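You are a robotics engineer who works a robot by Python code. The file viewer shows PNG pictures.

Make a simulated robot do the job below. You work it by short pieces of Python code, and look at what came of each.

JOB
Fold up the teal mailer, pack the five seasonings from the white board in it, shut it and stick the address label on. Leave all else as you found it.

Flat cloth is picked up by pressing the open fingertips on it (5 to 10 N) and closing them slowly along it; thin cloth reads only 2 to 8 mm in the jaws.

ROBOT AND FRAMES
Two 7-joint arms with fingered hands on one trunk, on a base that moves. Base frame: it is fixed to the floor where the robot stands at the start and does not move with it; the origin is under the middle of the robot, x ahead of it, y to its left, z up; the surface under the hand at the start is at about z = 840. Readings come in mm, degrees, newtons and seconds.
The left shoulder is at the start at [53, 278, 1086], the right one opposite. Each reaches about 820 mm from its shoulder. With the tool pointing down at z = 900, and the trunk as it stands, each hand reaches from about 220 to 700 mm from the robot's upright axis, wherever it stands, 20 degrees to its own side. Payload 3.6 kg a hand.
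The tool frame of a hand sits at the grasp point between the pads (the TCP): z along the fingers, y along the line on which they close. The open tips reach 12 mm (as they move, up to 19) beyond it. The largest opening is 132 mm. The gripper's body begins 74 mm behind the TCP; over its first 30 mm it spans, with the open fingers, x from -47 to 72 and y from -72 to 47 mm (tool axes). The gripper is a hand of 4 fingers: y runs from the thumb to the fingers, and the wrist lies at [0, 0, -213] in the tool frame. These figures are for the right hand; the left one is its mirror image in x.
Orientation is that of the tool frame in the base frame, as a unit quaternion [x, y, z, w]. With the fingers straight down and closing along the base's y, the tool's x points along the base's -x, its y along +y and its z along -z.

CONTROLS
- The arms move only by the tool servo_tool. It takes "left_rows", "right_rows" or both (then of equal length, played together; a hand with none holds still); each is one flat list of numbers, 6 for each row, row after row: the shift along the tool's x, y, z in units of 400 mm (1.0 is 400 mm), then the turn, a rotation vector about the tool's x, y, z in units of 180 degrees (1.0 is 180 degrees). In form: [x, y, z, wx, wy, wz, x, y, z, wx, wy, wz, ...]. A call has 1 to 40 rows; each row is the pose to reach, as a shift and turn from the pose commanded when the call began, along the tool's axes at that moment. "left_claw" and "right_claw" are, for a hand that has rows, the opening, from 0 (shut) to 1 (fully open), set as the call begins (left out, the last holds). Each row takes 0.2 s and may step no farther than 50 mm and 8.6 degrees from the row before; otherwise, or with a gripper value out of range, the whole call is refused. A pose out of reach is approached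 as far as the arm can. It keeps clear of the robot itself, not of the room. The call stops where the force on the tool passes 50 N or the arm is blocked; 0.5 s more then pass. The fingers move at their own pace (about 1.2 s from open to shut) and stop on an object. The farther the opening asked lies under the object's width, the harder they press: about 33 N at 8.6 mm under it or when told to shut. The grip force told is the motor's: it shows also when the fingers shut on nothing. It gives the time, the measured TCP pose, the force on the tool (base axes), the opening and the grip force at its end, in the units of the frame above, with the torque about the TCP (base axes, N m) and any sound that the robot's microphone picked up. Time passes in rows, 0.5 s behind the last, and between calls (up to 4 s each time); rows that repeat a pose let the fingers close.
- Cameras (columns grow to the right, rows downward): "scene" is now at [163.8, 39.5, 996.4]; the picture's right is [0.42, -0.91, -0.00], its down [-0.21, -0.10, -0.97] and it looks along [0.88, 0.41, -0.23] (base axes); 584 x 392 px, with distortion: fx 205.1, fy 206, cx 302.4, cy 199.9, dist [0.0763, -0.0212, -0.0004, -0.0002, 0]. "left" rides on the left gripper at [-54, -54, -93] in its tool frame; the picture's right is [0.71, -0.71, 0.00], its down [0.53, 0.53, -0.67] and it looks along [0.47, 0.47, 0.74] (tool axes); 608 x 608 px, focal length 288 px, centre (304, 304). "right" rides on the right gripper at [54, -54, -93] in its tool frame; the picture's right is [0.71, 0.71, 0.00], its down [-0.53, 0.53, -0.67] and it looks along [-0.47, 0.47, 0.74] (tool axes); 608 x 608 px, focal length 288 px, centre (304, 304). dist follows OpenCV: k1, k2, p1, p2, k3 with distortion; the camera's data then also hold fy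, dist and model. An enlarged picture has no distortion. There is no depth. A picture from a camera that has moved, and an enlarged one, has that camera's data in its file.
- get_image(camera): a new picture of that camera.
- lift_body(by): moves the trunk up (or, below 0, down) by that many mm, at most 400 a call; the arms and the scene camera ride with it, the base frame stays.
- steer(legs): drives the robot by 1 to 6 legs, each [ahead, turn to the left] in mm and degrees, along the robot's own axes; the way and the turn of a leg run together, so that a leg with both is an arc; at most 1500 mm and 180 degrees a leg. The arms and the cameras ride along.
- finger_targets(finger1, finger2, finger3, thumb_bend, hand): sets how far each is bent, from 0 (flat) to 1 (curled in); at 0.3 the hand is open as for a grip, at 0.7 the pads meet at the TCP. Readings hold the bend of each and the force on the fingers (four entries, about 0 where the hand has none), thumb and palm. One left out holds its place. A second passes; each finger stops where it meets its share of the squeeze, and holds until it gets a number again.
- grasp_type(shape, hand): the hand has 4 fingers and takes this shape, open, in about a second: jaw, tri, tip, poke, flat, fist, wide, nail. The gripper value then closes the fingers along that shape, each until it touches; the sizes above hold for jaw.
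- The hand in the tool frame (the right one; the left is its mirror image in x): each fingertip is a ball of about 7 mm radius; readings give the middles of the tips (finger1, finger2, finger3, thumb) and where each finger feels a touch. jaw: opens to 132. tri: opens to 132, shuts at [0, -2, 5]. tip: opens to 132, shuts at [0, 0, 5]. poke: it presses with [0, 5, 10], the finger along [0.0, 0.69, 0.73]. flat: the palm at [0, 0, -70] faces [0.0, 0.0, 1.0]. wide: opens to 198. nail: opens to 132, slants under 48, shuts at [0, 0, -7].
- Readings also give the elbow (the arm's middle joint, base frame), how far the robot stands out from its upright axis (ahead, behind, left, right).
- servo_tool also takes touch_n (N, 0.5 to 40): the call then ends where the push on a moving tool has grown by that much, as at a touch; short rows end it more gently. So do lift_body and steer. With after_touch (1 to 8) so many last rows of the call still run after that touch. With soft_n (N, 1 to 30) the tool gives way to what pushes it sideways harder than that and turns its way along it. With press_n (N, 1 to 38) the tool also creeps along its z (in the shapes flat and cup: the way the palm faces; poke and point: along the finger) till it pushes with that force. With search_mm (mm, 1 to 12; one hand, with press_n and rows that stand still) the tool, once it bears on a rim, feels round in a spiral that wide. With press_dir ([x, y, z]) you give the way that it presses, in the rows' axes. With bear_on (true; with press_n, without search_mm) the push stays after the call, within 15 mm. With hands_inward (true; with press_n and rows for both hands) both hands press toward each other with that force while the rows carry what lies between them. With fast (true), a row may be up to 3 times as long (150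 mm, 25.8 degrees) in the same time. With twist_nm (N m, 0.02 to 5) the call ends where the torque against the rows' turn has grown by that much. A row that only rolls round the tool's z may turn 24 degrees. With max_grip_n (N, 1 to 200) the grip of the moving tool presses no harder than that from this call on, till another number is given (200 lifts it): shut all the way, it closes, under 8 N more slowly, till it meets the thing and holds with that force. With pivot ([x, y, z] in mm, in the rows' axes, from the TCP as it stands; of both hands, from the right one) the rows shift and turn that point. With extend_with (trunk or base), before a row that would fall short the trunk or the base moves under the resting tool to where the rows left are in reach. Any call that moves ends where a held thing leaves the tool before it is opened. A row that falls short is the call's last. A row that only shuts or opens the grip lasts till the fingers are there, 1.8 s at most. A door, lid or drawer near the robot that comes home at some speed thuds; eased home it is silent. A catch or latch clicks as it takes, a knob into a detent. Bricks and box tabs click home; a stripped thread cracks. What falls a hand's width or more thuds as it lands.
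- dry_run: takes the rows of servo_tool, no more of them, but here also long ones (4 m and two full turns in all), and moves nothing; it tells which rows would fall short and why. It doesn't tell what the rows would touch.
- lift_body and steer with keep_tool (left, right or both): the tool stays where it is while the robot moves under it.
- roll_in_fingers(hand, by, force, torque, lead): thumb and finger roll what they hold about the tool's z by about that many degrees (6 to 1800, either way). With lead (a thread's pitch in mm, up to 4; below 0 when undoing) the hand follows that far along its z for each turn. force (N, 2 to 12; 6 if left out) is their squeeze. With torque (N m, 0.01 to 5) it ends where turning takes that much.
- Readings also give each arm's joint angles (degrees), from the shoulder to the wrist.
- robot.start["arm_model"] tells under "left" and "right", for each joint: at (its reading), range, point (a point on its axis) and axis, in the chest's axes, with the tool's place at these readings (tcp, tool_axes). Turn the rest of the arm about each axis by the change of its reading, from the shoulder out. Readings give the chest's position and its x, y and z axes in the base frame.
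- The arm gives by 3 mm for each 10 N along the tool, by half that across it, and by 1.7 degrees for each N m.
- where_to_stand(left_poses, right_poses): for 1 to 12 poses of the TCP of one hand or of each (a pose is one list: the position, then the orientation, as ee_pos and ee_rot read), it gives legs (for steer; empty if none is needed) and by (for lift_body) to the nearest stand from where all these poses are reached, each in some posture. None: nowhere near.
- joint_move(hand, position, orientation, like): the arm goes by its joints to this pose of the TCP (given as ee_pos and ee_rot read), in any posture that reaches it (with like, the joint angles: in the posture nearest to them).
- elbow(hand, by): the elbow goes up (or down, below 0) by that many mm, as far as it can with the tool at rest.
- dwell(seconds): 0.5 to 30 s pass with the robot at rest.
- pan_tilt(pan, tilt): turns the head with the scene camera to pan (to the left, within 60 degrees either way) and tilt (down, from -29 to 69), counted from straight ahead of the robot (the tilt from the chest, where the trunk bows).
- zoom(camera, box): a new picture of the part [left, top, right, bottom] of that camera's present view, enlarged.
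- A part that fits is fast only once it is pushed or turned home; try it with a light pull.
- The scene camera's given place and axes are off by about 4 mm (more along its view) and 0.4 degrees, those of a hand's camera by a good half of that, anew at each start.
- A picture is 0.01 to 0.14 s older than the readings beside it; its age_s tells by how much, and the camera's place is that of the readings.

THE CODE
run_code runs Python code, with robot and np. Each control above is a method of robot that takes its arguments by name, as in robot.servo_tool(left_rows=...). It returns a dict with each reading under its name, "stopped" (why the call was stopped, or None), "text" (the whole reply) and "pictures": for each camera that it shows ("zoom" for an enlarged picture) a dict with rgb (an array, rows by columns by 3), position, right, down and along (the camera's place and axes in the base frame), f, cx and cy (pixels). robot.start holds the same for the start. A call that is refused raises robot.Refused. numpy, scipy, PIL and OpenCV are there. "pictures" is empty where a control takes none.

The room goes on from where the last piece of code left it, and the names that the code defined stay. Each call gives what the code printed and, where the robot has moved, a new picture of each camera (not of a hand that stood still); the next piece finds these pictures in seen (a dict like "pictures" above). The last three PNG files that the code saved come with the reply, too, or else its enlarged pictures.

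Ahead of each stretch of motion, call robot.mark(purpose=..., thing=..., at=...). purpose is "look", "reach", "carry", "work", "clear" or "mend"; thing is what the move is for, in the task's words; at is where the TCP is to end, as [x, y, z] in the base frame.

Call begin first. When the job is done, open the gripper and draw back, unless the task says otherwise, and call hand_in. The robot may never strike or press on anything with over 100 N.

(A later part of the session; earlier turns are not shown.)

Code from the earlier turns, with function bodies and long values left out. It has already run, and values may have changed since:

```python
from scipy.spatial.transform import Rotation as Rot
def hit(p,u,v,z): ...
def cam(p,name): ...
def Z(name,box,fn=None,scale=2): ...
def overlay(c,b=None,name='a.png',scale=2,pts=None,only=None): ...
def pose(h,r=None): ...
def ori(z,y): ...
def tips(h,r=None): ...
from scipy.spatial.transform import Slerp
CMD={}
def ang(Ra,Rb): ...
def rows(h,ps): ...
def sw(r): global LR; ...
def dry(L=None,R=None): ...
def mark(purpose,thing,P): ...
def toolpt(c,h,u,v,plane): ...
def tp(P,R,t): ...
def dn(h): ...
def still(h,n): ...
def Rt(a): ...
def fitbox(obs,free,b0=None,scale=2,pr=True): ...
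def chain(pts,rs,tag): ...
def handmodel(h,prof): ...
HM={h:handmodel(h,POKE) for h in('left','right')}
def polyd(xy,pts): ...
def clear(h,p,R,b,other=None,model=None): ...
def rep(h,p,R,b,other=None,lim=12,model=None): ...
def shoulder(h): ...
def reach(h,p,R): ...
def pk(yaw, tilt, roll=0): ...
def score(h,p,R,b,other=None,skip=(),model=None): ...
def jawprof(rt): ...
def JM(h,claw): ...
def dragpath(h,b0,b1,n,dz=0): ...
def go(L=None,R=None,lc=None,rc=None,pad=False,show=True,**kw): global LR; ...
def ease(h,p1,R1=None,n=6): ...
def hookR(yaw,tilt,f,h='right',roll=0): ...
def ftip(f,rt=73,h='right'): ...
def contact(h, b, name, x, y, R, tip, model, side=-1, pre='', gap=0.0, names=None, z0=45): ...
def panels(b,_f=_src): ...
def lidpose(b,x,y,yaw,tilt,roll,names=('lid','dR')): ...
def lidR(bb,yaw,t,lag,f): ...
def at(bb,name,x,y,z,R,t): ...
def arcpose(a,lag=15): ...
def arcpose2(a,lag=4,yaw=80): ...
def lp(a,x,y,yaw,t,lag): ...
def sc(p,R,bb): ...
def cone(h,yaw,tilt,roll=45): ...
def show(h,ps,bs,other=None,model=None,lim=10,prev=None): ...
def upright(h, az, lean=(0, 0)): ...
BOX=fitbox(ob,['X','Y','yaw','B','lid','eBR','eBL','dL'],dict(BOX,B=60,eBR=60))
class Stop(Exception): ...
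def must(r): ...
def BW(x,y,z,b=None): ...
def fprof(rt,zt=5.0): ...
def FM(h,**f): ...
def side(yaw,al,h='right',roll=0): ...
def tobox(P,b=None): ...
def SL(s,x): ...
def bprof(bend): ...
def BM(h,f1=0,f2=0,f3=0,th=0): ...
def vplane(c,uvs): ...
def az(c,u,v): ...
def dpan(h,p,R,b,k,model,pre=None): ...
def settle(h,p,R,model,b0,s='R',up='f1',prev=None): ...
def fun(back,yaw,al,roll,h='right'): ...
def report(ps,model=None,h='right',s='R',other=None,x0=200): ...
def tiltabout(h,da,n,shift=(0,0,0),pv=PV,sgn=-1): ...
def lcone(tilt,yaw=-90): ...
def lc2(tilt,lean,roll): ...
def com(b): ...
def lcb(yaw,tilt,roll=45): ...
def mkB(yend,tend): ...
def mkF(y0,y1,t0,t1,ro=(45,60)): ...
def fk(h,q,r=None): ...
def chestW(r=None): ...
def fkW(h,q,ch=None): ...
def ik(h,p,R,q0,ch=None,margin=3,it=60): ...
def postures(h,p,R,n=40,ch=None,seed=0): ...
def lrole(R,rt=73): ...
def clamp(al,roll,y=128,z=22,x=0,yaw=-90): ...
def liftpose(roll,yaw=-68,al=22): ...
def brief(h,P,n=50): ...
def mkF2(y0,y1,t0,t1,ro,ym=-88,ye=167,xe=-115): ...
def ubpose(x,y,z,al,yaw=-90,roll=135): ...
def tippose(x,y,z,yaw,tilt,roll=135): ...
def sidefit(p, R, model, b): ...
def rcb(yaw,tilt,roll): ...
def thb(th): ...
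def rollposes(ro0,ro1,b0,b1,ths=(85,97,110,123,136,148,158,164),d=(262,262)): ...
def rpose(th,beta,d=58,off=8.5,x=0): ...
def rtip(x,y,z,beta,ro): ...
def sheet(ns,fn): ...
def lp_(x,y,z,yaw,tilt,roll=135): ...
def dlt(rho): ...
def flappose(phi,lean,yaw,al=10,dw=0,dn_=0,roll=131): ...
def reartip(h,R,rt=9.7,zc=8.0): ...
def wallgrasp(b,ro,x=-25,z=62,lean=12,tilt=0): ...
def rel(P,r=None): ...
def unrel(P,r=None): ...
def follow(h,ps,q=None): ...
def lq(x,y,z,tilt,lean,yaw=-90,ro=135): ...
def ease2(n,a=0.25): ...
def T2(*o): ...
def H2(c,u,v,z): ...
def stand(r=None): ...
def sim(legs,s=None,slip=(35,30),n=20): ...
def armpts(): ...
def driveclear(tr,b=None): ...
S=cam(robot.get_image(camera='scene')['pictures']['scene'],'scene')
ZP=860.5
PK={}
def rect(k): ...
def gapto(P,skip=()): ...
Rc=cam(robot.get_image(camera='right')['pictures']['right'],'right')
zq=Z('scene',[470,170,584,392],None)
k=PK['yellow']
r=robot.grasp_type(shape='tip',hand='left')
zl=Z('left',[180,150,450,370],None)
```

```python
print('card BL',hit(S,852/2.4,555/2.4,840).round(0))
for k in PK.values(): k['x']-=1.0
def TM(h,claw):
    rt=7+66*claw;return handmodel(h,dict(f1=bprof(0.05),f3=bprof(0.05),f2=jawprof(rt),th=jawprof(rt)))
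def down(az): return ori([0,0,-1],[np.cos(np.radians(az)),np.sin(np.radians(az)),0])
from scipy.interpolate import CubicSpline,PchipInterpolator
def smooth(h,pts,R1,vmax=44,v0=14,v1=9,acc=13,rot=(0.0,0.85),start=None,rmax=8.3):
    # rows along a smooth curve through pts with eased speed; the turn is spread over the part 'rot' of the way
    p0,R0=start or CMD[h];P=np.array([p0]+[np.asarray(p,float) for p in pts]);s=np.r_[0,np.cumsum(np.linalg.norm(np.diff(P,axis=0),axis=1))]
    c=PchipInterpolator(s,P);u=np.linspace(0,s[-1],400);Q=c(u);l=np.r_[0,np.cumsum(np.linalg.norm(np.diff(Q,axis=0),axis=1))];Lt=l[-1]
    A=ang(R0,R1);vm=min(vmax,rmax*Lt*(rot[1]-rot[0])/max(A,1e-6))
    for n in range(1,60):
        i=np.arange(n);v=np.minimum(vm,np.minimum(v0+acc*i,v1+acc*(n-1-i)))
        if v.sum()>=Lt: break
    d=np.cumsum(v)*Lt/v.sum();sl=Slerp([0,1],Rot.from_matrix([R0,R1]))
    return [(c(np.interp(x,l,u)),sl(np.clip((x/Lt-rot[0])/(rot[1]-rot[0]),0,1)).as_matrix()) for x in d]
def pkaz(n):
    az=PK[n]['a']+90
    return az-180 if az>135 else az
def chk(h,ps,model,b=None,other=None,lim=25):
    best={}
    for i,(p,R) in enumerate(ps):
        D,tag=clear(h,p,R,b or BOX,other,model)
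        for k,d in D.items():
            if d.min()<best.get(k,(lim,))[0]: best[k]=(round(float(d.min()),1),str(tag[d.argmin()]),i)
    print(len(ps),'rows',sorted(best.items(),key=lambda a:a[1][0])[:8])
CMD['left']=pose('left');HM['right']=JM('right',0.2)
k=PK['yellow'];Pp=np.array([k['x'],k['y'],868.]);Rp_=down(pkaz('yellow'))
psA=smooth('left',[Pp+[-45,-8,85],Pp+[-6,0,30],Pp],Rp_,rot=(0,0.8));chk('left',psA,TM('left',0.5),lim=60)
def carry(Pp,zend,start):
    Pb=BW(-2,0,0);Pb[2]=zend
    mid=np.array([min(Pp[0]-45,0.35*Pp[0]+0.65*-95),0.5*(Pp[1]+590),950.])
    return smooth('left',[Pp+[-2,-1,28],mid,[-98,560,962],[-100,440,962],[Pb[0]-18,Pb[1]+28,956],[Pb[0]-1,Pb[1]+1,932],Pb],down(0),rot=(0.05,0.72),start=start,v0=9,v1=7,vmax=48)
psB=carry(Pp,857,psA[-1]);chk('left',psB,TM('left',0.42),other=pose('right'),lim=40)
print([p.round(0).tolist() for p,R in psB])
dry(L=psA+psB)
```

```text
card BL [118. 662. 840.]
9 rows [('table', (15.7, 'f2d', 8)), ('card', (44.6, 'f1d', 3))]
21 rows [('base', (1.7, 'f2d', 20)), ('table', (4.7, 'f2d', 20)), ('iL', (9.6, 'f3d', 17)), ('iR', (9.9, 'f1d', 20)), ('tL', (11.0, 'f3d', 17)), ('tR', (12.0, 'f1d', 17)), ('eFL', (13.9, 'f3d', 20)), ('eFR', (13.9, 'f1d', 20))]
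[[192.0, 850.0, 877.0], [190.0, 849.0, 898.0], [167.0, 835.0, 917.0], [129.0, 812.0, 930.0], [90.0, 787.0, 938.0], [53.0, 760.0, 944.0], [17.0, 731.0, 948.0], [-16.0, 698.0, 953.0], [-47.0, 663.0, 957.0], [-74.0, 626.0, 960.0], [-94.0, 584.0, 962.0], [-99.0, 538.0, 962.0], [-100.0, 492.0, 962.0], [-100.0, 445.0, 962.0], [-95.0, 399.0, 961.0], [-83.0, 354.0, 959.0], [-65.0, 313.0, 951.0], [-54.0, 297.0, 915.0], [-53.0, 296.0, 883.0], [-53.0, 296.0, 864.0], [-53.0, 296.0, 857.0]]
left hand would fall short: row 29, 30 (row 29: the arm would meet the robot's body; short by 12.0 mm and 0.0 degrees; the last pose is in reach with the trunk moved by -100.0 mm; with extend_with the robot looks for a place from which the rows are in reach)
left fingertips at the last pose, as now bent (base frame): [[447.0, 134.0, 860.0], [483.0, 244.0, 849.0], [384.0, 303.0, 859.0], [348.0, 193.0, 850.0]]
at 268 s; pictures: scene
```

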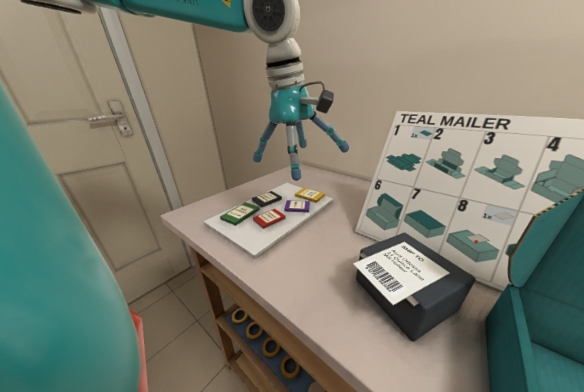

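```python
mark('look','teal mailer',pose('left')[0])
r=robot.pan_tilt(pan=-8,tilt=33);sw(r);print(r['left_fingertips'],r['left_bend'])
CMD['left']=pose('left')
psA=smooth('left',[Pp+[-45,-8,85],Pp+[-6,0,30],Pp],Rp_,rot=(0,0.8));psB=carry(Pp,856,psA[-1])
dry(L=psA+psB)
S=cam(robot.get_image(camera='scene')['pictures']['scene'],'scene');overlay(S,BOX,'a.png',scale=2.4)
```

```text
t=269.5 stopped=None chestz=1254.1
 l: p[  34.8  770.4 1034. ] z[ 0.2  -0.06 -0.98] y[0.86 0.5  0.14] F[-0.2  0.1  0.2] w131.2 ff[0.0, 0.0, 0.0, 0.0, 0.0, 0.0] q[ 53  88 -57 121 -98  73 -90]
 r: p[-177.2  172.6  975.1] z[ 0.79  0.49 -0.37] y[-0.15  0.74  0.66] F[-0.2  0.2 -0.7] w26.5 ff[0.0, 0.0, 0.1, 0.0, 0.0, 0.0] q[ -23   46   -6  134 -109   32  102]
[[-96.2, -0.4, -9.6], [0.6, 73.1, 5.0], [96.2, 0.0, -8.5], [0.3, -73.5, 4.6]] [0.06, 0.3, 0.06, 0.31]
left hand would fall short: row 29, 30 (row 29: the arm would meet the robot's body; short by 7.0 mm and 0.0 degrees; the last pose is in reach with the trunk moved by -100.0 mm; with extend_with the robot looks for a place from which the rows are in reach)
left fingertips at the last pose, as now bent (base frame): [[450.0, 131.0, 864.0], [484.0, 247.0, 850.0], [382.0, 310.0, 864.0], [348.0, 195.0, 850.0]]
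at 270 s; pictures: scene, left, a.png
```

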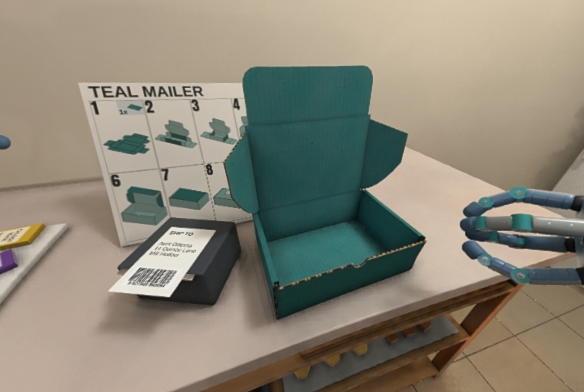

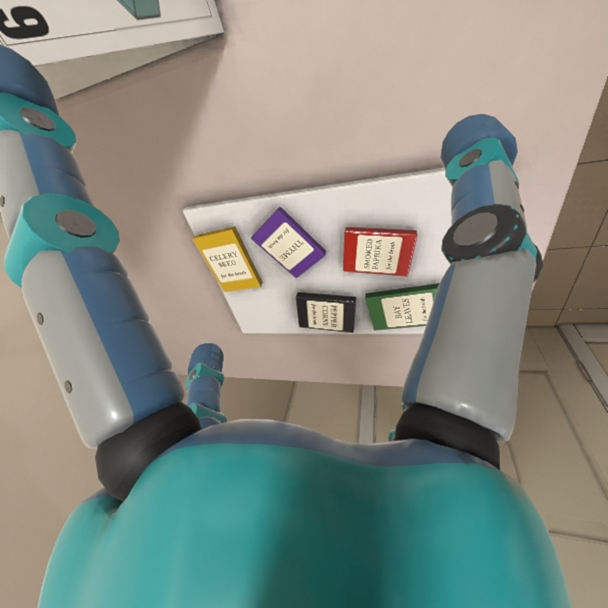

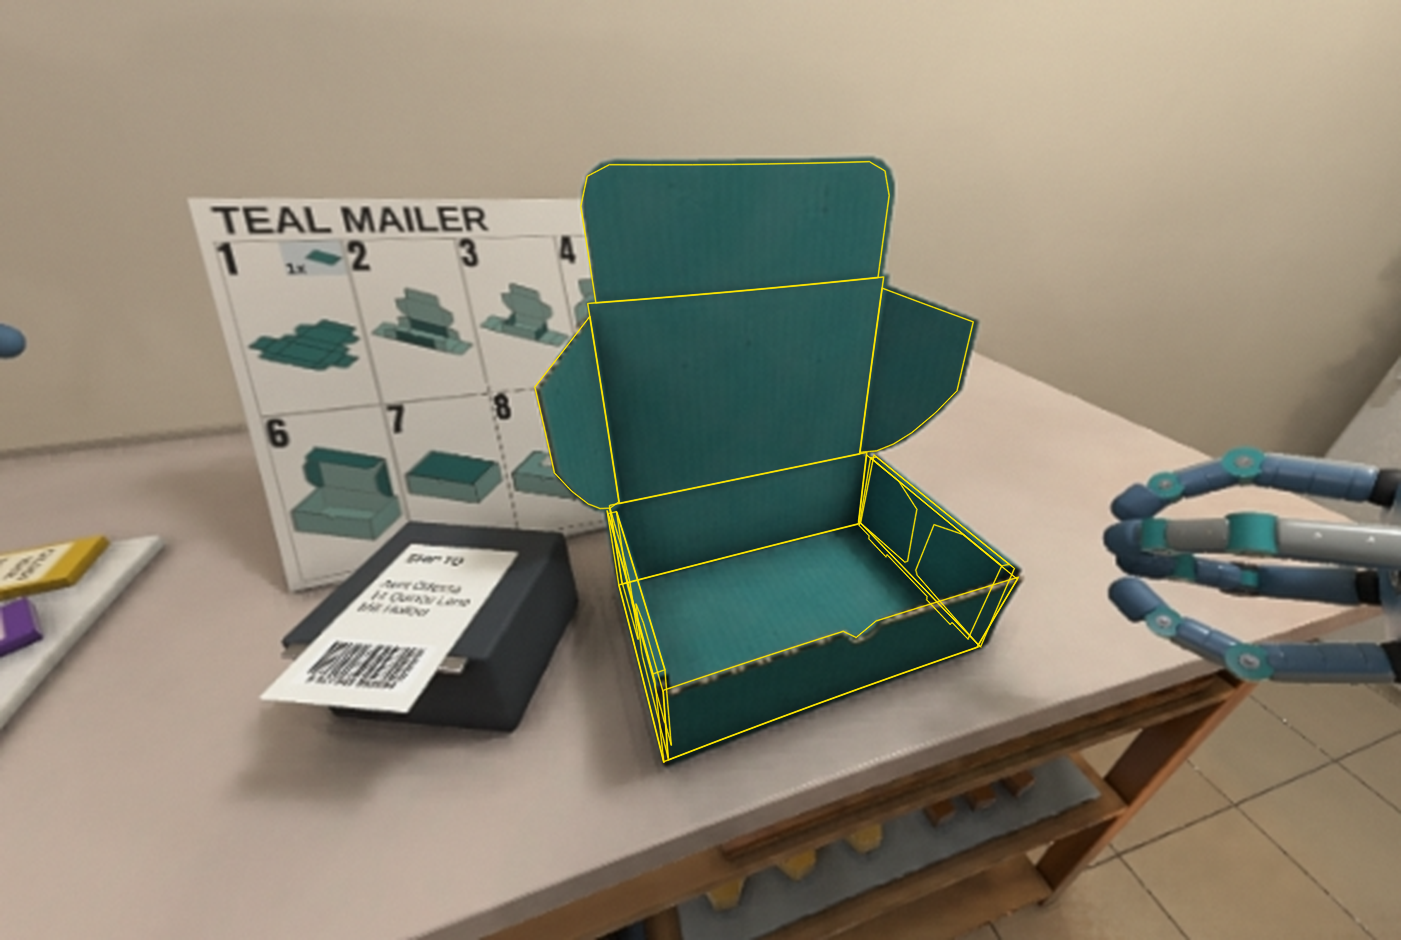

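```python
p,R=pose('right');print(rep('right',p+[0,0,-45],R,BOX,None,lim=40,model=JM('right',0.2)))
mark('reach','celery seed packet',Pp)
r=robot.lift_body(by=-45);sw(r)
for h in('left','right'): CMD[h]=pose(h)
psA=smooth('left',[Pp+[-45,-8,70],Pp+[-6,0,28],Pp],Rp_,rot=(0,0.8));psB=carry(Pp,854,psA[-1])
chk('left',psA,TM('left',0.5),lim=60);dry(L=psA+psB)
```

```text
F/f3d:30.4 eFR/f3d:32.2 F/thd:32.9 eFR/thd:33.6 sR/f3d:34.3 tR/f3d:37.2 sR/thd:38.1
t=270.7 stopped=None chestz=1209.5
 l: p[ 35.6 770.7 989.7] z[ 0.2  -0.06 -0.98] y[0.86 0.5  0.14] F[-0.1  0.1 -0.2] w131.2 ff[0.1, 0.0, 0.1, 0.0, 0.0, 0.1] q[  43   84  -43  121 -100   79  -91]
 r: p[-178.6  171.1  931.7] z[ 0.79  0.49 -0.37] y[-0.15  0.74  0.66] F[ 0.4 -0.   0.2] w26.5 ff[0.1, 0.0, 0.0, 0.0, 0.0, 0.0] q[ -24   28    3  134 -109   50   92]
8 rows [('table', (15.7, 'f2d', 7)), ('card', (37.8, 'f1d', 2))]
every row is in reach
left fingertips at the last pose, as now bent (base frame): [[449.0, 130.0, 861.0], [483.0, 246.0, 848.0], [381.0, 310.0, 862.0], [347.0, 194.0, 847.0]]
at 271 s; pictures: scene, right, left
```

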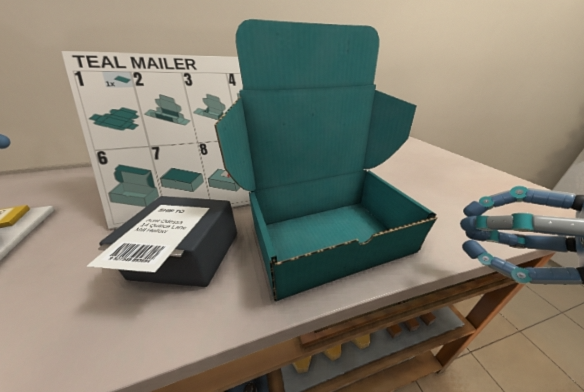

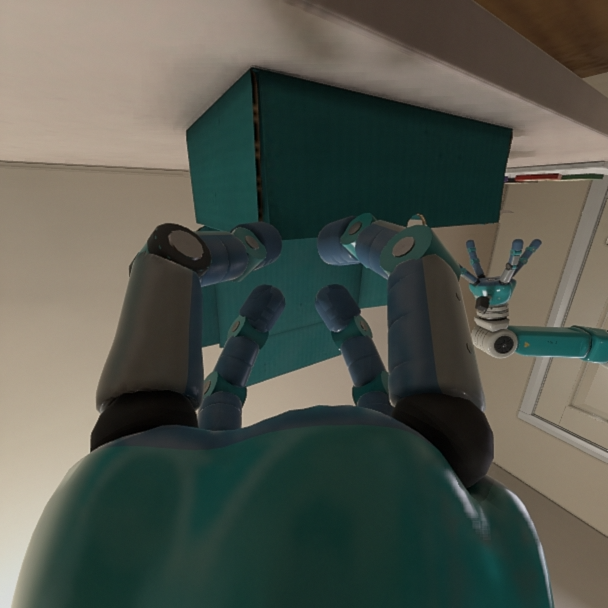

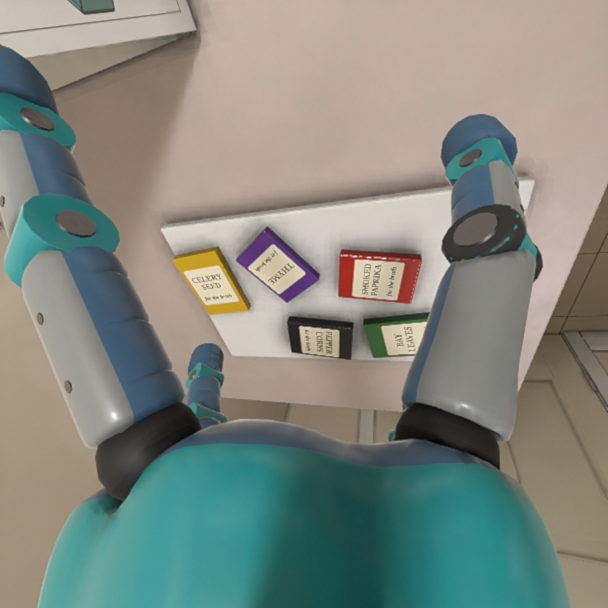

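```python
mark('reach','celery seed packet',Pp)
r=go(L=psA,lc=0.51);print(tips('left').round(1),r['left_fingertips'])
Lc=cam(robot.get_image(camera='left')['pictures']['left'],'left')
overlay(Lc,None,'b.png',pts=[[*q,ZP] for k in PK.values() for q in rect(k)])
```

```text
t=273.3 stopped=None chestz=1209.5
 l: p[191.3 849.4 868.6] z[ 0.01  0.   -1.  ] y[1.   0.04 0.01] F[-0.3 -0.5 -0.6] w66.5 ff[0.0, 0.0, 0.1, 0.0, 0.1, 0.0] q[  55   55  -55   51 -101   80 -161]
 r: p[-177.7  170.7  930.5] z[ 0.79  0.49 -0.37] y[-0.15  0.74  0.66] F[-0.3 -0.6 -0.5] w26.5 ff[0.0, 0.0, 0.1, 0.0, 0.1, 0.0] q[ -24   28    3  134 -109   50   92]
 >> left joints allow a turn about the tool's z of: [10.0, -340.0]
[[195.6 754.3 876.4]
 [230.8 851.7 863.1]
 [187.4 945.1 877.4]
 [150.2 847.9 862.2]] [[-95.2, 0.1, -8.2], [0.5, 39.5, 5.8], [95.8, 0.4, -8.4], [0.3, -41.2, 6.1]]
at 273 s; pictures: scene, left, b.png
```

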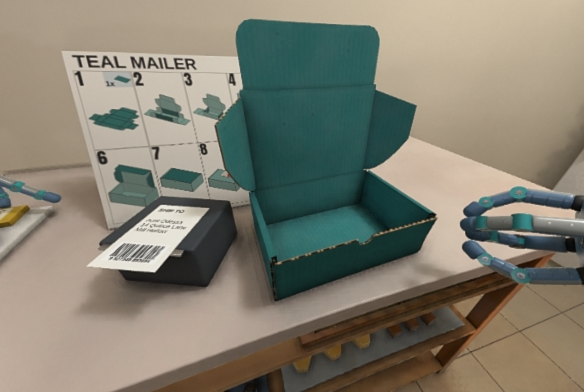

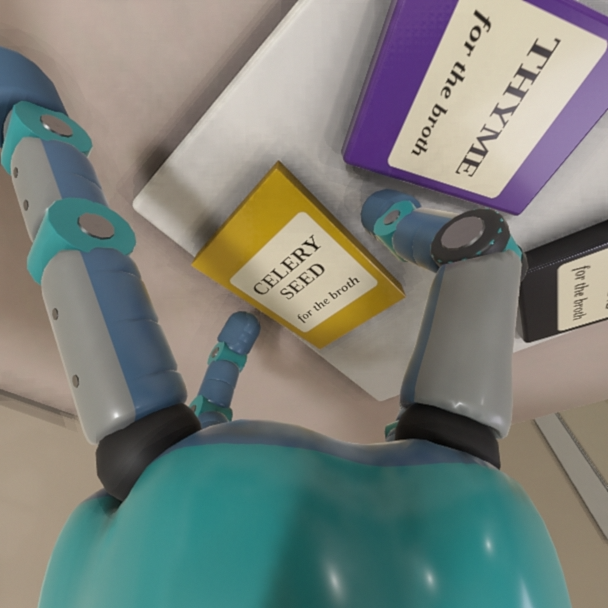

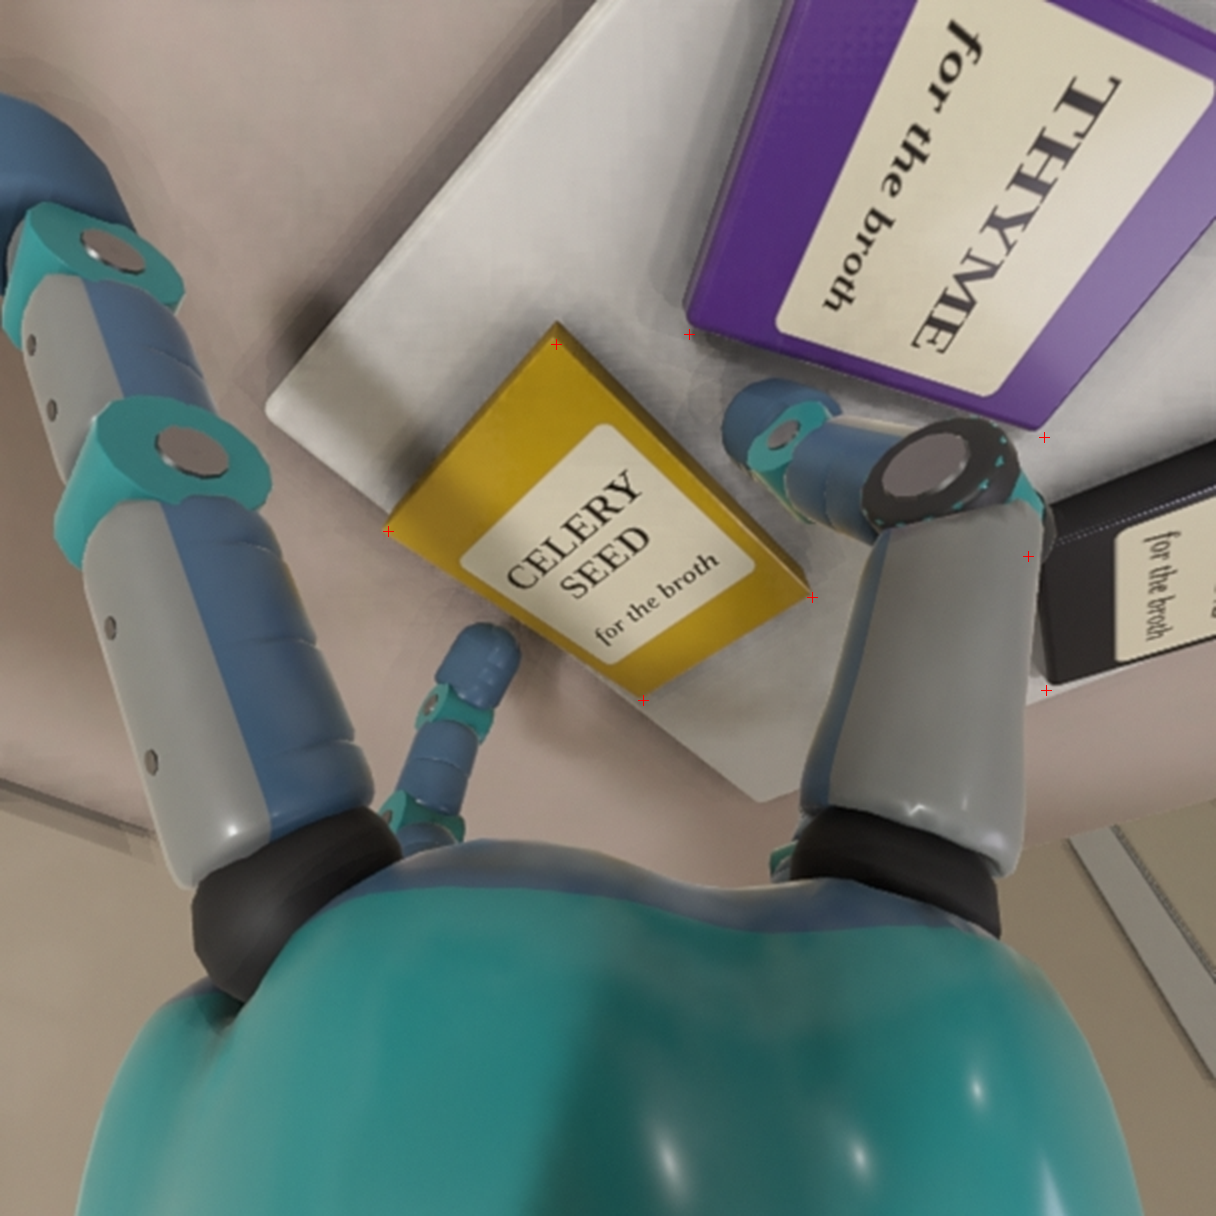

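```python
mark('reach','celery seed packet',np.array([k['x'],k['y'],863.5]))
P1=np.array([192.6,849.7,0])
r=go(L=[(P1+[0,0,z],Rp_) for z in (866,864,862.5,861)],touch_n=2.0);print(tips('left').round(1))
```

```text
t=274.5 stopped=stopped in row 3 (left hand): the force on the tool changed by as much as was asked; the commanded pose now lies on the row's line, as far along as the tool got chestz=1209.5
 l: p[191.9 849.3 863.6] z[-0.01 -0.   -1.  ] y[ 1.    0.04 -0.01] F[-0.4 -0.1  1.6] w66.3 ff[0.0, 0.0, 0.0, 0.1, 1.7, 0.1] q[  56   54  -55   48 -101   80 -162]
 r: p[-178.   170.6  930.4] z[ 0.79  0.49 -0.37] y[-0.15  0.74  0.66] F[-0.1  0.1  0.2] w26.5 ff[0.0, 0.1, 0.1, 0.0, 0.0, 0.0] q[ -24   28    3  134 -109   50   92]
 >> left_touch: [-, -, -, [-0.6, -43.8, 12.1]]
 >> left joints allow a turn about the tool's z of: [10.0, -340.0]
 >> stopped in row 3 (left hand): the force on the tool changed by as much as was asked; the commanded pose now lies on the row's line, as far along as the tool got
[[196.3 754.2 871.9]
 [231.3 851.5 857.4]
 [188.1 945.  871.9]
 [151.4 847.9 859.1]]
at 275 s; pictures: scene, left
```

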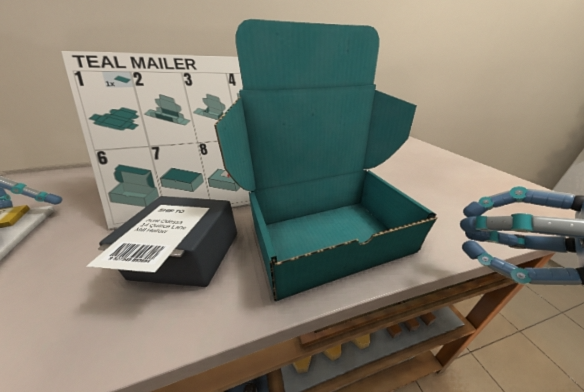

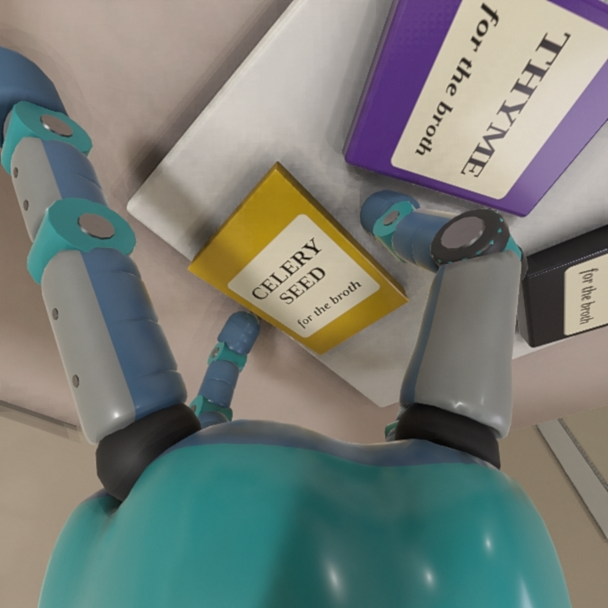

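```python
ZG=864.4
r=go(L=[(P1+[0,0,ZG],Rp_)]*4,lc=0.0,max_grip_n=14);print(tips('left').round(1),r['left_gripper_force'])
```

```text
t=275.8 stopped=None chestz=1208.4
 l: p[194.9 849.4 864. ] z[-0.   -0.01 -1.  ] y[ 1.    0.04 -0.  ] F[ 1.6 -0.7 -0.8] w49.3 ff[0.0, 12.2, 0.0, 0.0, 10.6, 0.0] q[  56   54  -55   48 -101   80 -163]
 r: p[-177.4  170.6  930.3] z[ 0.79  0.49 -0.37] y[-0.15  0.74  0.66] F[-0.2  0.5 -0.1] w26.5 ff[0.1, 0.0, 0.1, 0.0, 0.0, 0.0] q[ -24   28    3  134 -109   50   92]
 >> left_mean force: [0.49, 0.02, 1.05]
 >> left_touch: [-, [0.7, 30.4, 6.0], -, [0.4, -24.9, 4.5]]
 >> right_mean force: [-0.18, -0.04, -0.04]
 >> left joints allow a turn about the tool's z of: [10.0, -340.0]
[[199.2 757.6 870.6]
 [227.6 851.2 859.1]
 [191.3 941.5 870.1]
 [166.7 847.9 859.2]] 13.7
at 276 s; pictures: scene, left
```

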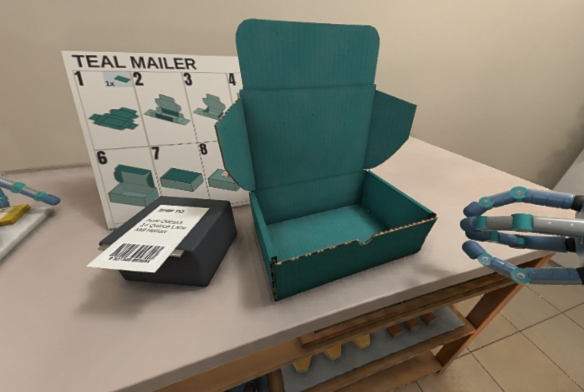

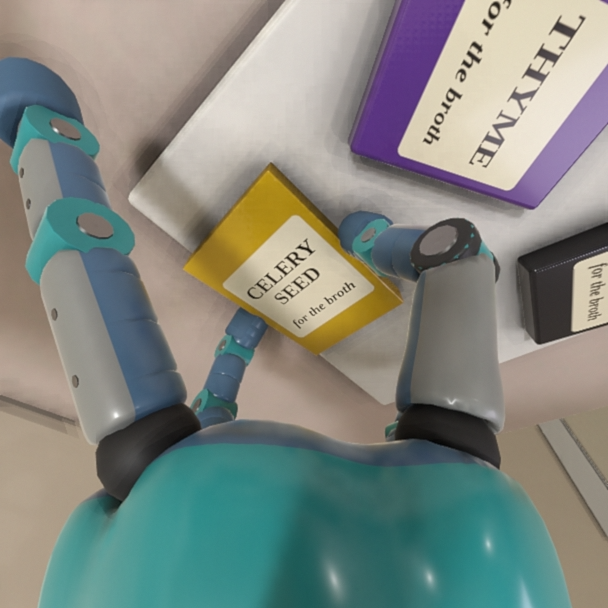

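```python
def carry(Pp,zend,start,dx=-3):
    Pb=BW(dx,0,0);Pb[2]=zend
    mid=np.array([min(Pp[0]-45,0.35*Pp[0]+0.65*-95),0.5*(Pp[1]+590),950.])
    return smooth('left',[Pp+[-2,-1,28],mid,[-98,560,962],[-100,440,962],[Pb[0]-16,Pb[1]+26,962],[Pb[0]-1,Pb[1]+1,940],Pb],down(0),rot=(0.05,0.72),start=start,v0=8,v1=5,acc=11,vmax=48)
psB=carry(CMD['left'][0],856.8,CMD['left']);chk('left',psB,TM('left',0.42),other=pose('right'),lim=30)
mark('carry','celery seed packet',psB[-1][0])
r=go(L=psB);print(tobox(tips('left')).round(1),r['left_gripper_force'])
Lc=cam(robot.get_image(camera='left')['pictures']['left'],'left');overlay(Lc,BOX,'b.png')
```

```text
22 rows [('base', (1.5, 'f2d', 21)), ('table', (4.5, 'f2d', 21)), ('iL', (9.6, 'f3d', 18)), ('iR', (9.9, 'f1d', 21)), ('tL', (12.6, 'f3d', 18)), ('F', (13.0, 'thp', 21)), ('tR', (13.1, 'f1d', 18)), ('eFL', (13.7, 'f3d', 21))]
t=280.6 stopped=None chestz=1207.9
 l: p[-52.8 297.1 855.5] z[ 0.01  0.   -1.  ] y[1.   0.   0.01] F[-0.2  0.1  4.3] w48.8 ff[0.0, 17.1, 0.1, 0.1, 15.4, 0.0] q[  75   -4  -73   54 -111   83  -96]
 r: p[-178.2  170.8  930.6] z[ 0.79  0.49 -0.37] y[-0.15  0.74  0.66] F[ 0.2  0.3 -0.6] w26.5 ff[0.1, 0.0, 0.1, 0.0, 0.1, 0.0] q[ -24   28    3  134 -109   50   92]
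 >> left_touch: [-, [-0.1, 28.8, 6.5], -, [0.2, -27.2, 4.4]]
 >> left joints allow a turn about the tool's z of: [70.0, -150.0]
[[ -0.8 -74.8   9.5]
 [ 30.5  -0.1   9.1]
 [ -0.9  76.9  10.6]
 [-31.9   1.4   8.4]] 14.1
at 281 s; pictures: scene, left, b.png
```

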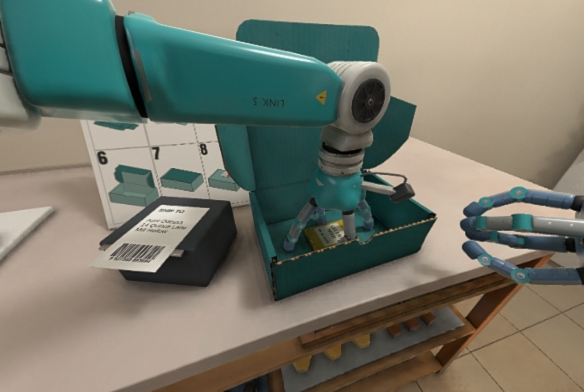

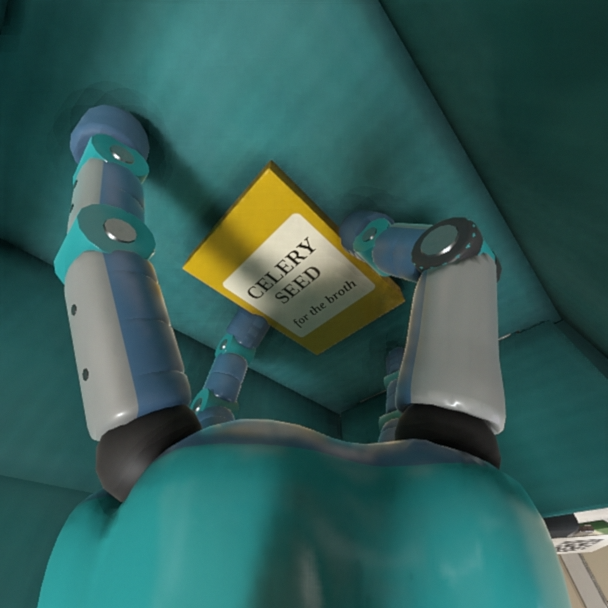

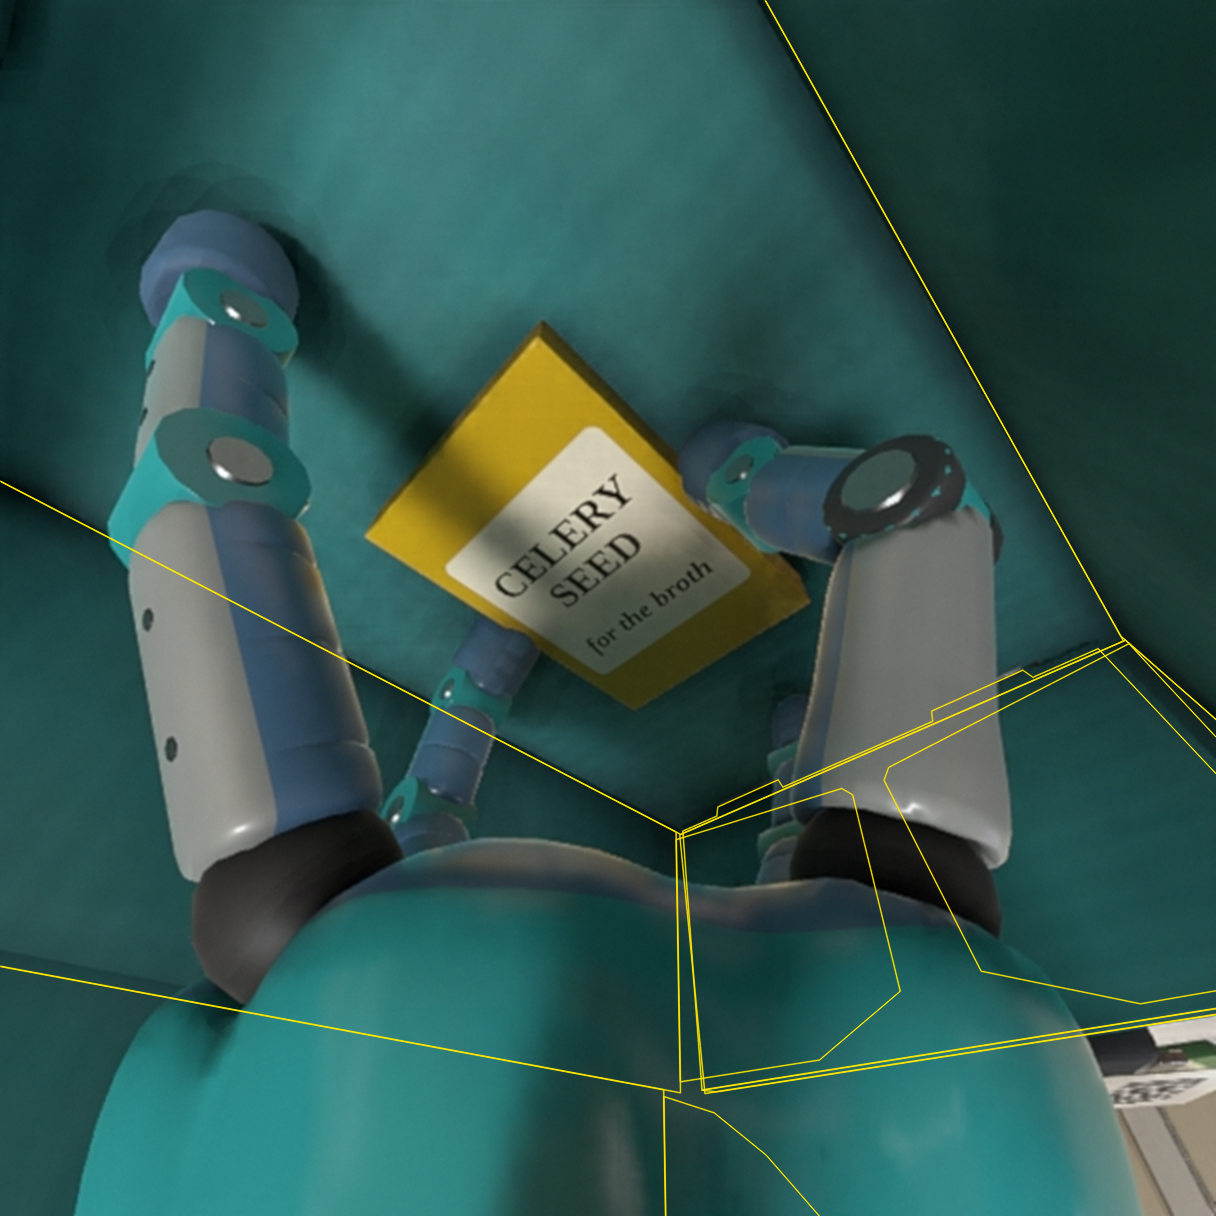

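```python
def back(n,zend):
    k=PK[n];Pp=np.array([k['x'],k['y'],zend]);p0=CMD['left'][0]
    mid=np.array([min(Pp[0]-45,0.35*Pp[0]+0.65*-95),0.5*(Pp[1]+590),950.])
    return smooth('left',[[p0[0]-1,p0[1]+1,938],[p0[0]-16,p0[1]+26,958],[-100,440,960],[-98,560,960],mid,Pp+[-12,-10,52],Pp+[-1,-1,24],Pp],down(pkaz(n)),rot=(0.36,0.92),v0=10,v1=5,acc=11,vmax=48)
def letgo(name,claw):
    p,R=CMD['left'];mark('clear',name,p);return go(L=[(p+[0,0,1.0],R)],lc=claw)
r=letgo('celery seed packet',0.51);print(r['left_fingertips'])
psA=back('black',866);chk('left',psA,TM('left',0.51),other=pose('right'),lim=20);d_=dry(L=psA)
```

```text
t=281.2 stopped=None chestz=1207.7
 l: p[-53.3 297.  855.6] z[ 0.01  0.   -1.  ] y[1.   0.   0.01] F[-0.2  0.2  2.1] w53.0 ff[0.0, 2.5, 0.0, 0.1, 2.4, 0.1] q[  75   -4  -73   54 -111   83  -95]
 r: p[-177.4  170.6  930.6] z[ 0.79  0.49 -0.37] y[-0.15  0.74  0.66] F[0.2 1.1 0.5] w26.5 ff[0.1, 0.0, 0.1, 0.1, 0.1, 0.0] q[ -24   28    3  134 -109   50   92]
 >> left_touch: [-, [0.0, 31.7, 9.9], -, [-1.1, -31.9, 10.1]]
 >> left joints allow a turn about the tool's z of: [70.0, -150.0]
[[-77.5, 0.4, 3.3], [0.0, 32.3, 5.0], [76.9, -0.1, 3.3], [0.2, -31.6, 4.5]]
22 rows [('iL', (9.0, 'f3d', 1)), ('base', (9.8, 'thd', 0)), ('F', (10.4, 'thp', 0)), ('tL', (10.6, 'f3d', 2)), ('iR', (10.7, 'f1d', 0)), ('table', (12.8, 'thd', 0)), ('tR', (12.9, 'f1d', 2)), ('eFL', (13.2, 'f3d', 0))]
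every row is in reach
left fingertips at the last pose, as now bent (base frame): [[400.0, 889.0, 864.0], [314.0, 914.0, 860.0], [241.0, 863.0, 863.0], [327.0, 839.0, 860.0]]
at 281 s; pictures: scene, left
```

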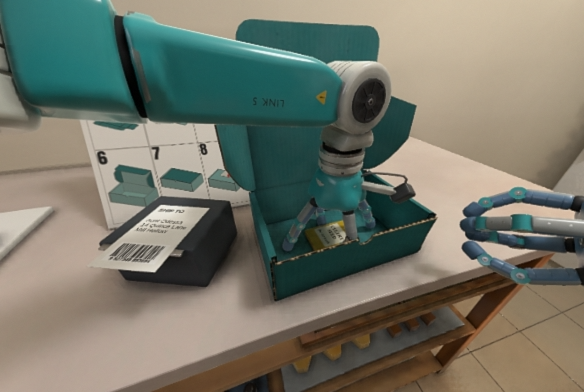

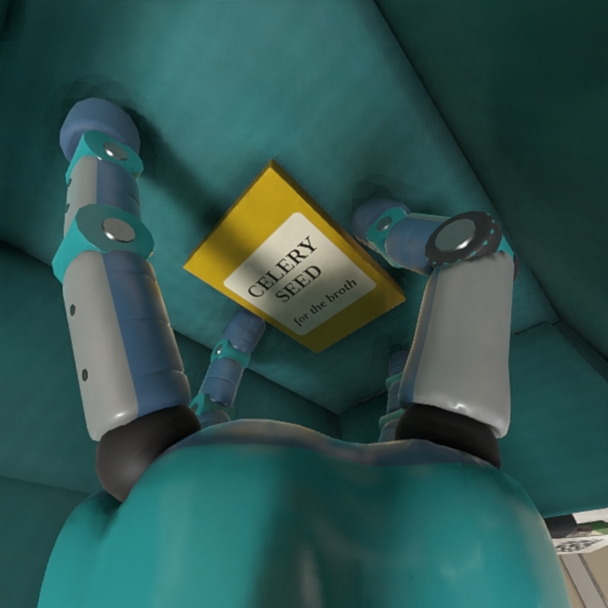

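```python
p,R=CMD['left'];psA=[(p+[0,0,2.0],R)]+back('black',878)[0:]
k=PK['black'];mark('reach','peppercorns packet',np.array([k['x'],k['y'],ZG]))
r=go(L=psA);print(r['left_fingertips'],tips('left').round(1))
Lc=cam(robot.get_image(camera='left')['pictures']['left'],'left')
overlay(Lc,None,'b.png',pts=[[*q,ZP+1] for k in PK.values() for q in rect(k)])
```

```text
t=286.4 stopped=None chestz=1208.2
 l: p[ 93.3 943.1 878.6] z[-0.01 -0.   -1.  ] y[ 0.2   0.98 -0.  ] F[-0.3  0.6 -0.1] w66.5 ff[0.0, 0.1, 0.1, 0.0, 0.1, 0.0] q[ 38  79 -51  78 -93  74 -82]
 r: p[-177.3  170.7  930.8] z[ 0.79  0.49 -0.37] y[-0.15  0.74  0.66] F[-0.2  0.2 -0.1] w26.5 ff[0.1, 0.0, 0.0, 0.0, 0.0, 0.0] q[ -24   28    3  134 -109   50   92]
 >> left joints allow a turn about the tool's z of: [90.0, -250.0]
[[-96.3, -0.4, -9.3], [0.2, 39.7, 6.5], [96.6, -0.7, -9.5], [0.5, -40.4, 5.2]] [[187.7 923.7 887.3]
 [100.9 982.  872. ]
 [ -1.5 961.6 888.7]
 [ 84.8 903.6 873.5]]
at 286 s; pictures: scene, left, b.png
```

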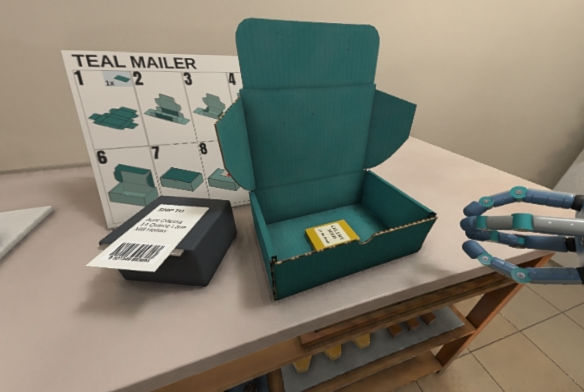

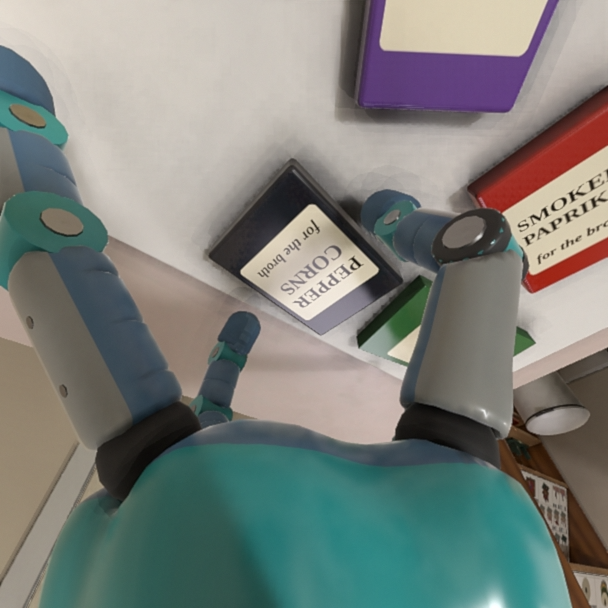

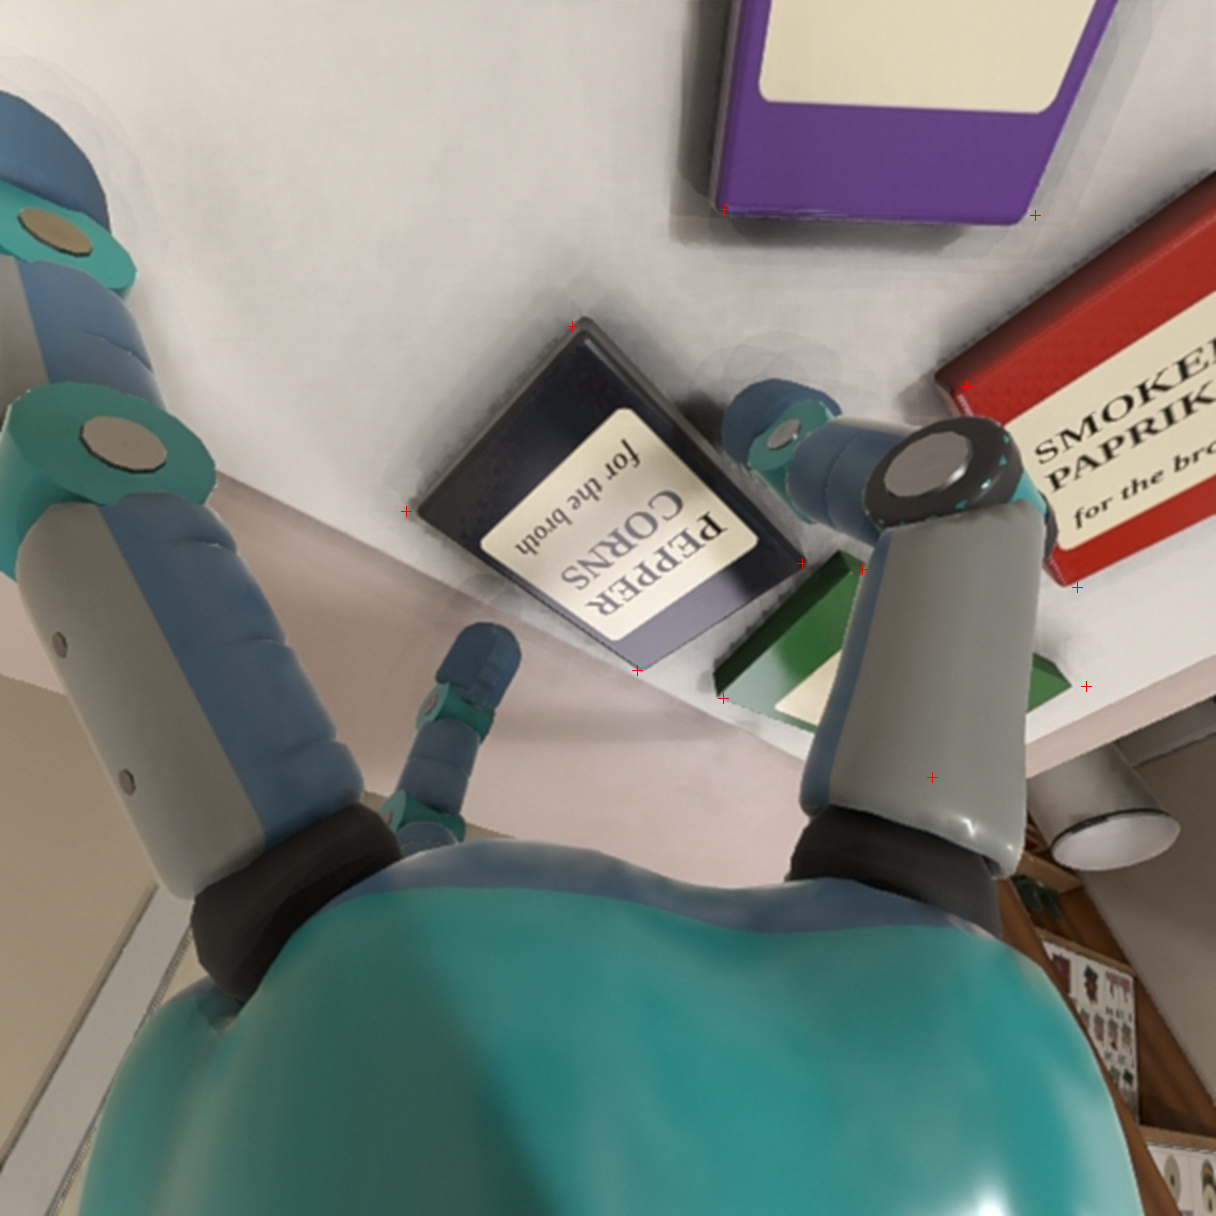

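```python
ZG=863.8
def grab(n,name,dxy=(0,0)):
    k=PK[n];P=np.array([k['x']+dxy[0],k['y']+dxy[1],ZG]);R=down(pkaz(n));mark('reach',name,P)
    r=must(go(L=[(P,R)]*4,lc=0.0,max_grip_n=14));print('grip',r['left_gripper_force'],r['left_grip_width'])
    if r['left_gripper_force']<6 or r['left_grip_width']<40: raise Stop('weak grip')
    return r
def bring(name,level,dx=-3):
    zg=pose('left')[0][2];zend=zg-850.3+843+10.5*level+0.9
    ps=carry(CMD['left'][0],zend,CMD['left'],dx);mark('carry',name,ps[-1][0]);r=must(go(L=ps));print(tobox(tips('left')).round(1));return r
k=PK['black'];P=np.array([k['x'],k['y'],0]);R=down(pkaz('black'))
mark('reach','peppercorns packet',P+[0,0,ZG])
must(go(L=[(P+[0,0,z],R) for z in(869,ZG)]))
grab('black','peppercorns packet')
bring('peppercorns packet',1)
```

```text
t=287.2 stopped=None chestz=1208.2
 l: p[ 91.4 942.6 864.2] z[ 0.01  0.   -1.  ] y[0.2  0.98 0.01] F[-0.6  0.1  3.8] w66.9 ff[0.1, 3.0, 0.1, 0.1, 1.2, 0.0] q[ 37  78 -51  78 -94  72 -82]
 r: p[-177.7  170.5  930.9] z[ 0.79  0.49 -0.37] y[-0.15  0.74  0.66] F[-0.6  0.6 -0.9] w26.5 ff[0.0, 0.1, 0.1, 0.0, 0.0, 0.0] q[ -24   29    3  134 -109   50   92]
 >> left_touch: [-, [1.5, 39.9, 12.6], -, [1.0, -44.1, 12.0]]
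 >> left joints allow a turn about the tool's z of: [90.0, -250.0]
t=288.5 stopped=None chestz=1208.2
 l: p[ 92.1 942.5 864.6] z[ 0.01  0.   -1.  ] y[0.2  0.98 0.  ] F[ 1.  -1.2  3.1] w51.0 ff[0.0, 10.4, 0.0, 0.1, 13.4, 0.1] q[ 37  78 -51  78 -94  72 -82]
 r: p[-177.6  170.5  930.7] z[ 0.79  0.49 -0.37] y[-0.15  0.74  0.66] F[ 0.7 -0.5 -1. ] w26.5 ff[0.0, 0.1, 0.0, 0.0, 0.0, 0.1] q[ -24   28    3  134 -109   50   92]
 >> left_mean force: [-0.14, -0.39, 4.0]
 >> left_touch: [-, [0.4, 26.6, 4.9], -, [0.6, -29.0, 6.6]]
 >> right_mean force: [0.1, 0.14, 0.01]
 >> left joints allow a turn about the tool's z of: [90.0, -250.0]
grip 14.1 51.0
t=290.9 stopped=stopped in row 10 (left hand): the held thing left the tool; the commanded pose is now the measured one chestz=1209.1
 l: p[-49.3 733.5 953.1] z[ 0.01  0.01 -1.  ] y[0.73 0.68 0.01] F[1.2 0.1 0. ] w18.6 ff[0.0, 0.0, 0.0, 0.0, 0.0, 0.0] q[ 46  78 -51 130 -99  86 -64]
 r: p[-178.5  173.2  930.5] z[ 0.79  0.49 -0.37] y[-0.15  0.74  0.65] F[-0.6  1.   0.2] w26.5 ff[0.0, 0.0, 0.1, 0.0, 0.0, 0.0] q[ -24   28    3  134 -109   50   92]
 >> left joints allow a turn about the tool's z of: [110.0, -240.0]
 >> heard: thud
 >> stopped in row 10 (left hand): the held thing left the tool; the commanded pose is now the measured one
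t=290.9 stopped=stopped in row 10 (left hand): the held thing left the tool; the commanded pose is now the measured one chestz=1209.1
 l: p[-49.3 733.5 953.1] z[ 0.01  0.01 -1.  ] y[0.73 0.68 0.01] F[1.2 0.1 0. ] w18.6 ff[0.0, 0.0, 0.0, 0.0, 0.0, 0.0] q[ 46  78 -51 130 -99  86 -64]
 r: p[-178.5  173.2  930.5] z[ 0.79  0.49 -0.37] y[-0.15  0.74  0.65] F[-0.6  1.   0.2] w26.5 ff[0.0, 0.0, 0.1, 0.0, 0.0, 0.0] q[ -24   28    3  134 -109   50   92]
 >> left joints allow a turn about the tool's z of: [110.0, -240.0]
 >> heard: thud
 >> stopped in row 10 (left hand): the held thing left the tool; the commanded pose is now the measured one
Traceback (most recent call last):
  File "code203", line 15, in <module>
    bring('peppercorns packet',1)
    ~~~~~^^^^^^^^^^^^^^^^^^^^^^^^
  File "code203", line 10, in bring
    ps=carry(CMD['left'][0],zend,CMD['left'],dx);mark('carry',name,ps[-1][0]);r=must(go(L=ps));print(tobox(tips('left')).round(1));return r
                                                                                ~~~~^^^^^^^^^^
  File "code71", line 4, in must
    sw(r);raise Stop(r['stopped'])
          ^^^^^^^^^^^^^^^^^^^^^^^^
Stop: stopped in row 10 (left hand): the held thing left the tool; the commanded pose is now the measured one
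at 291 s; pictures: scene, left
```

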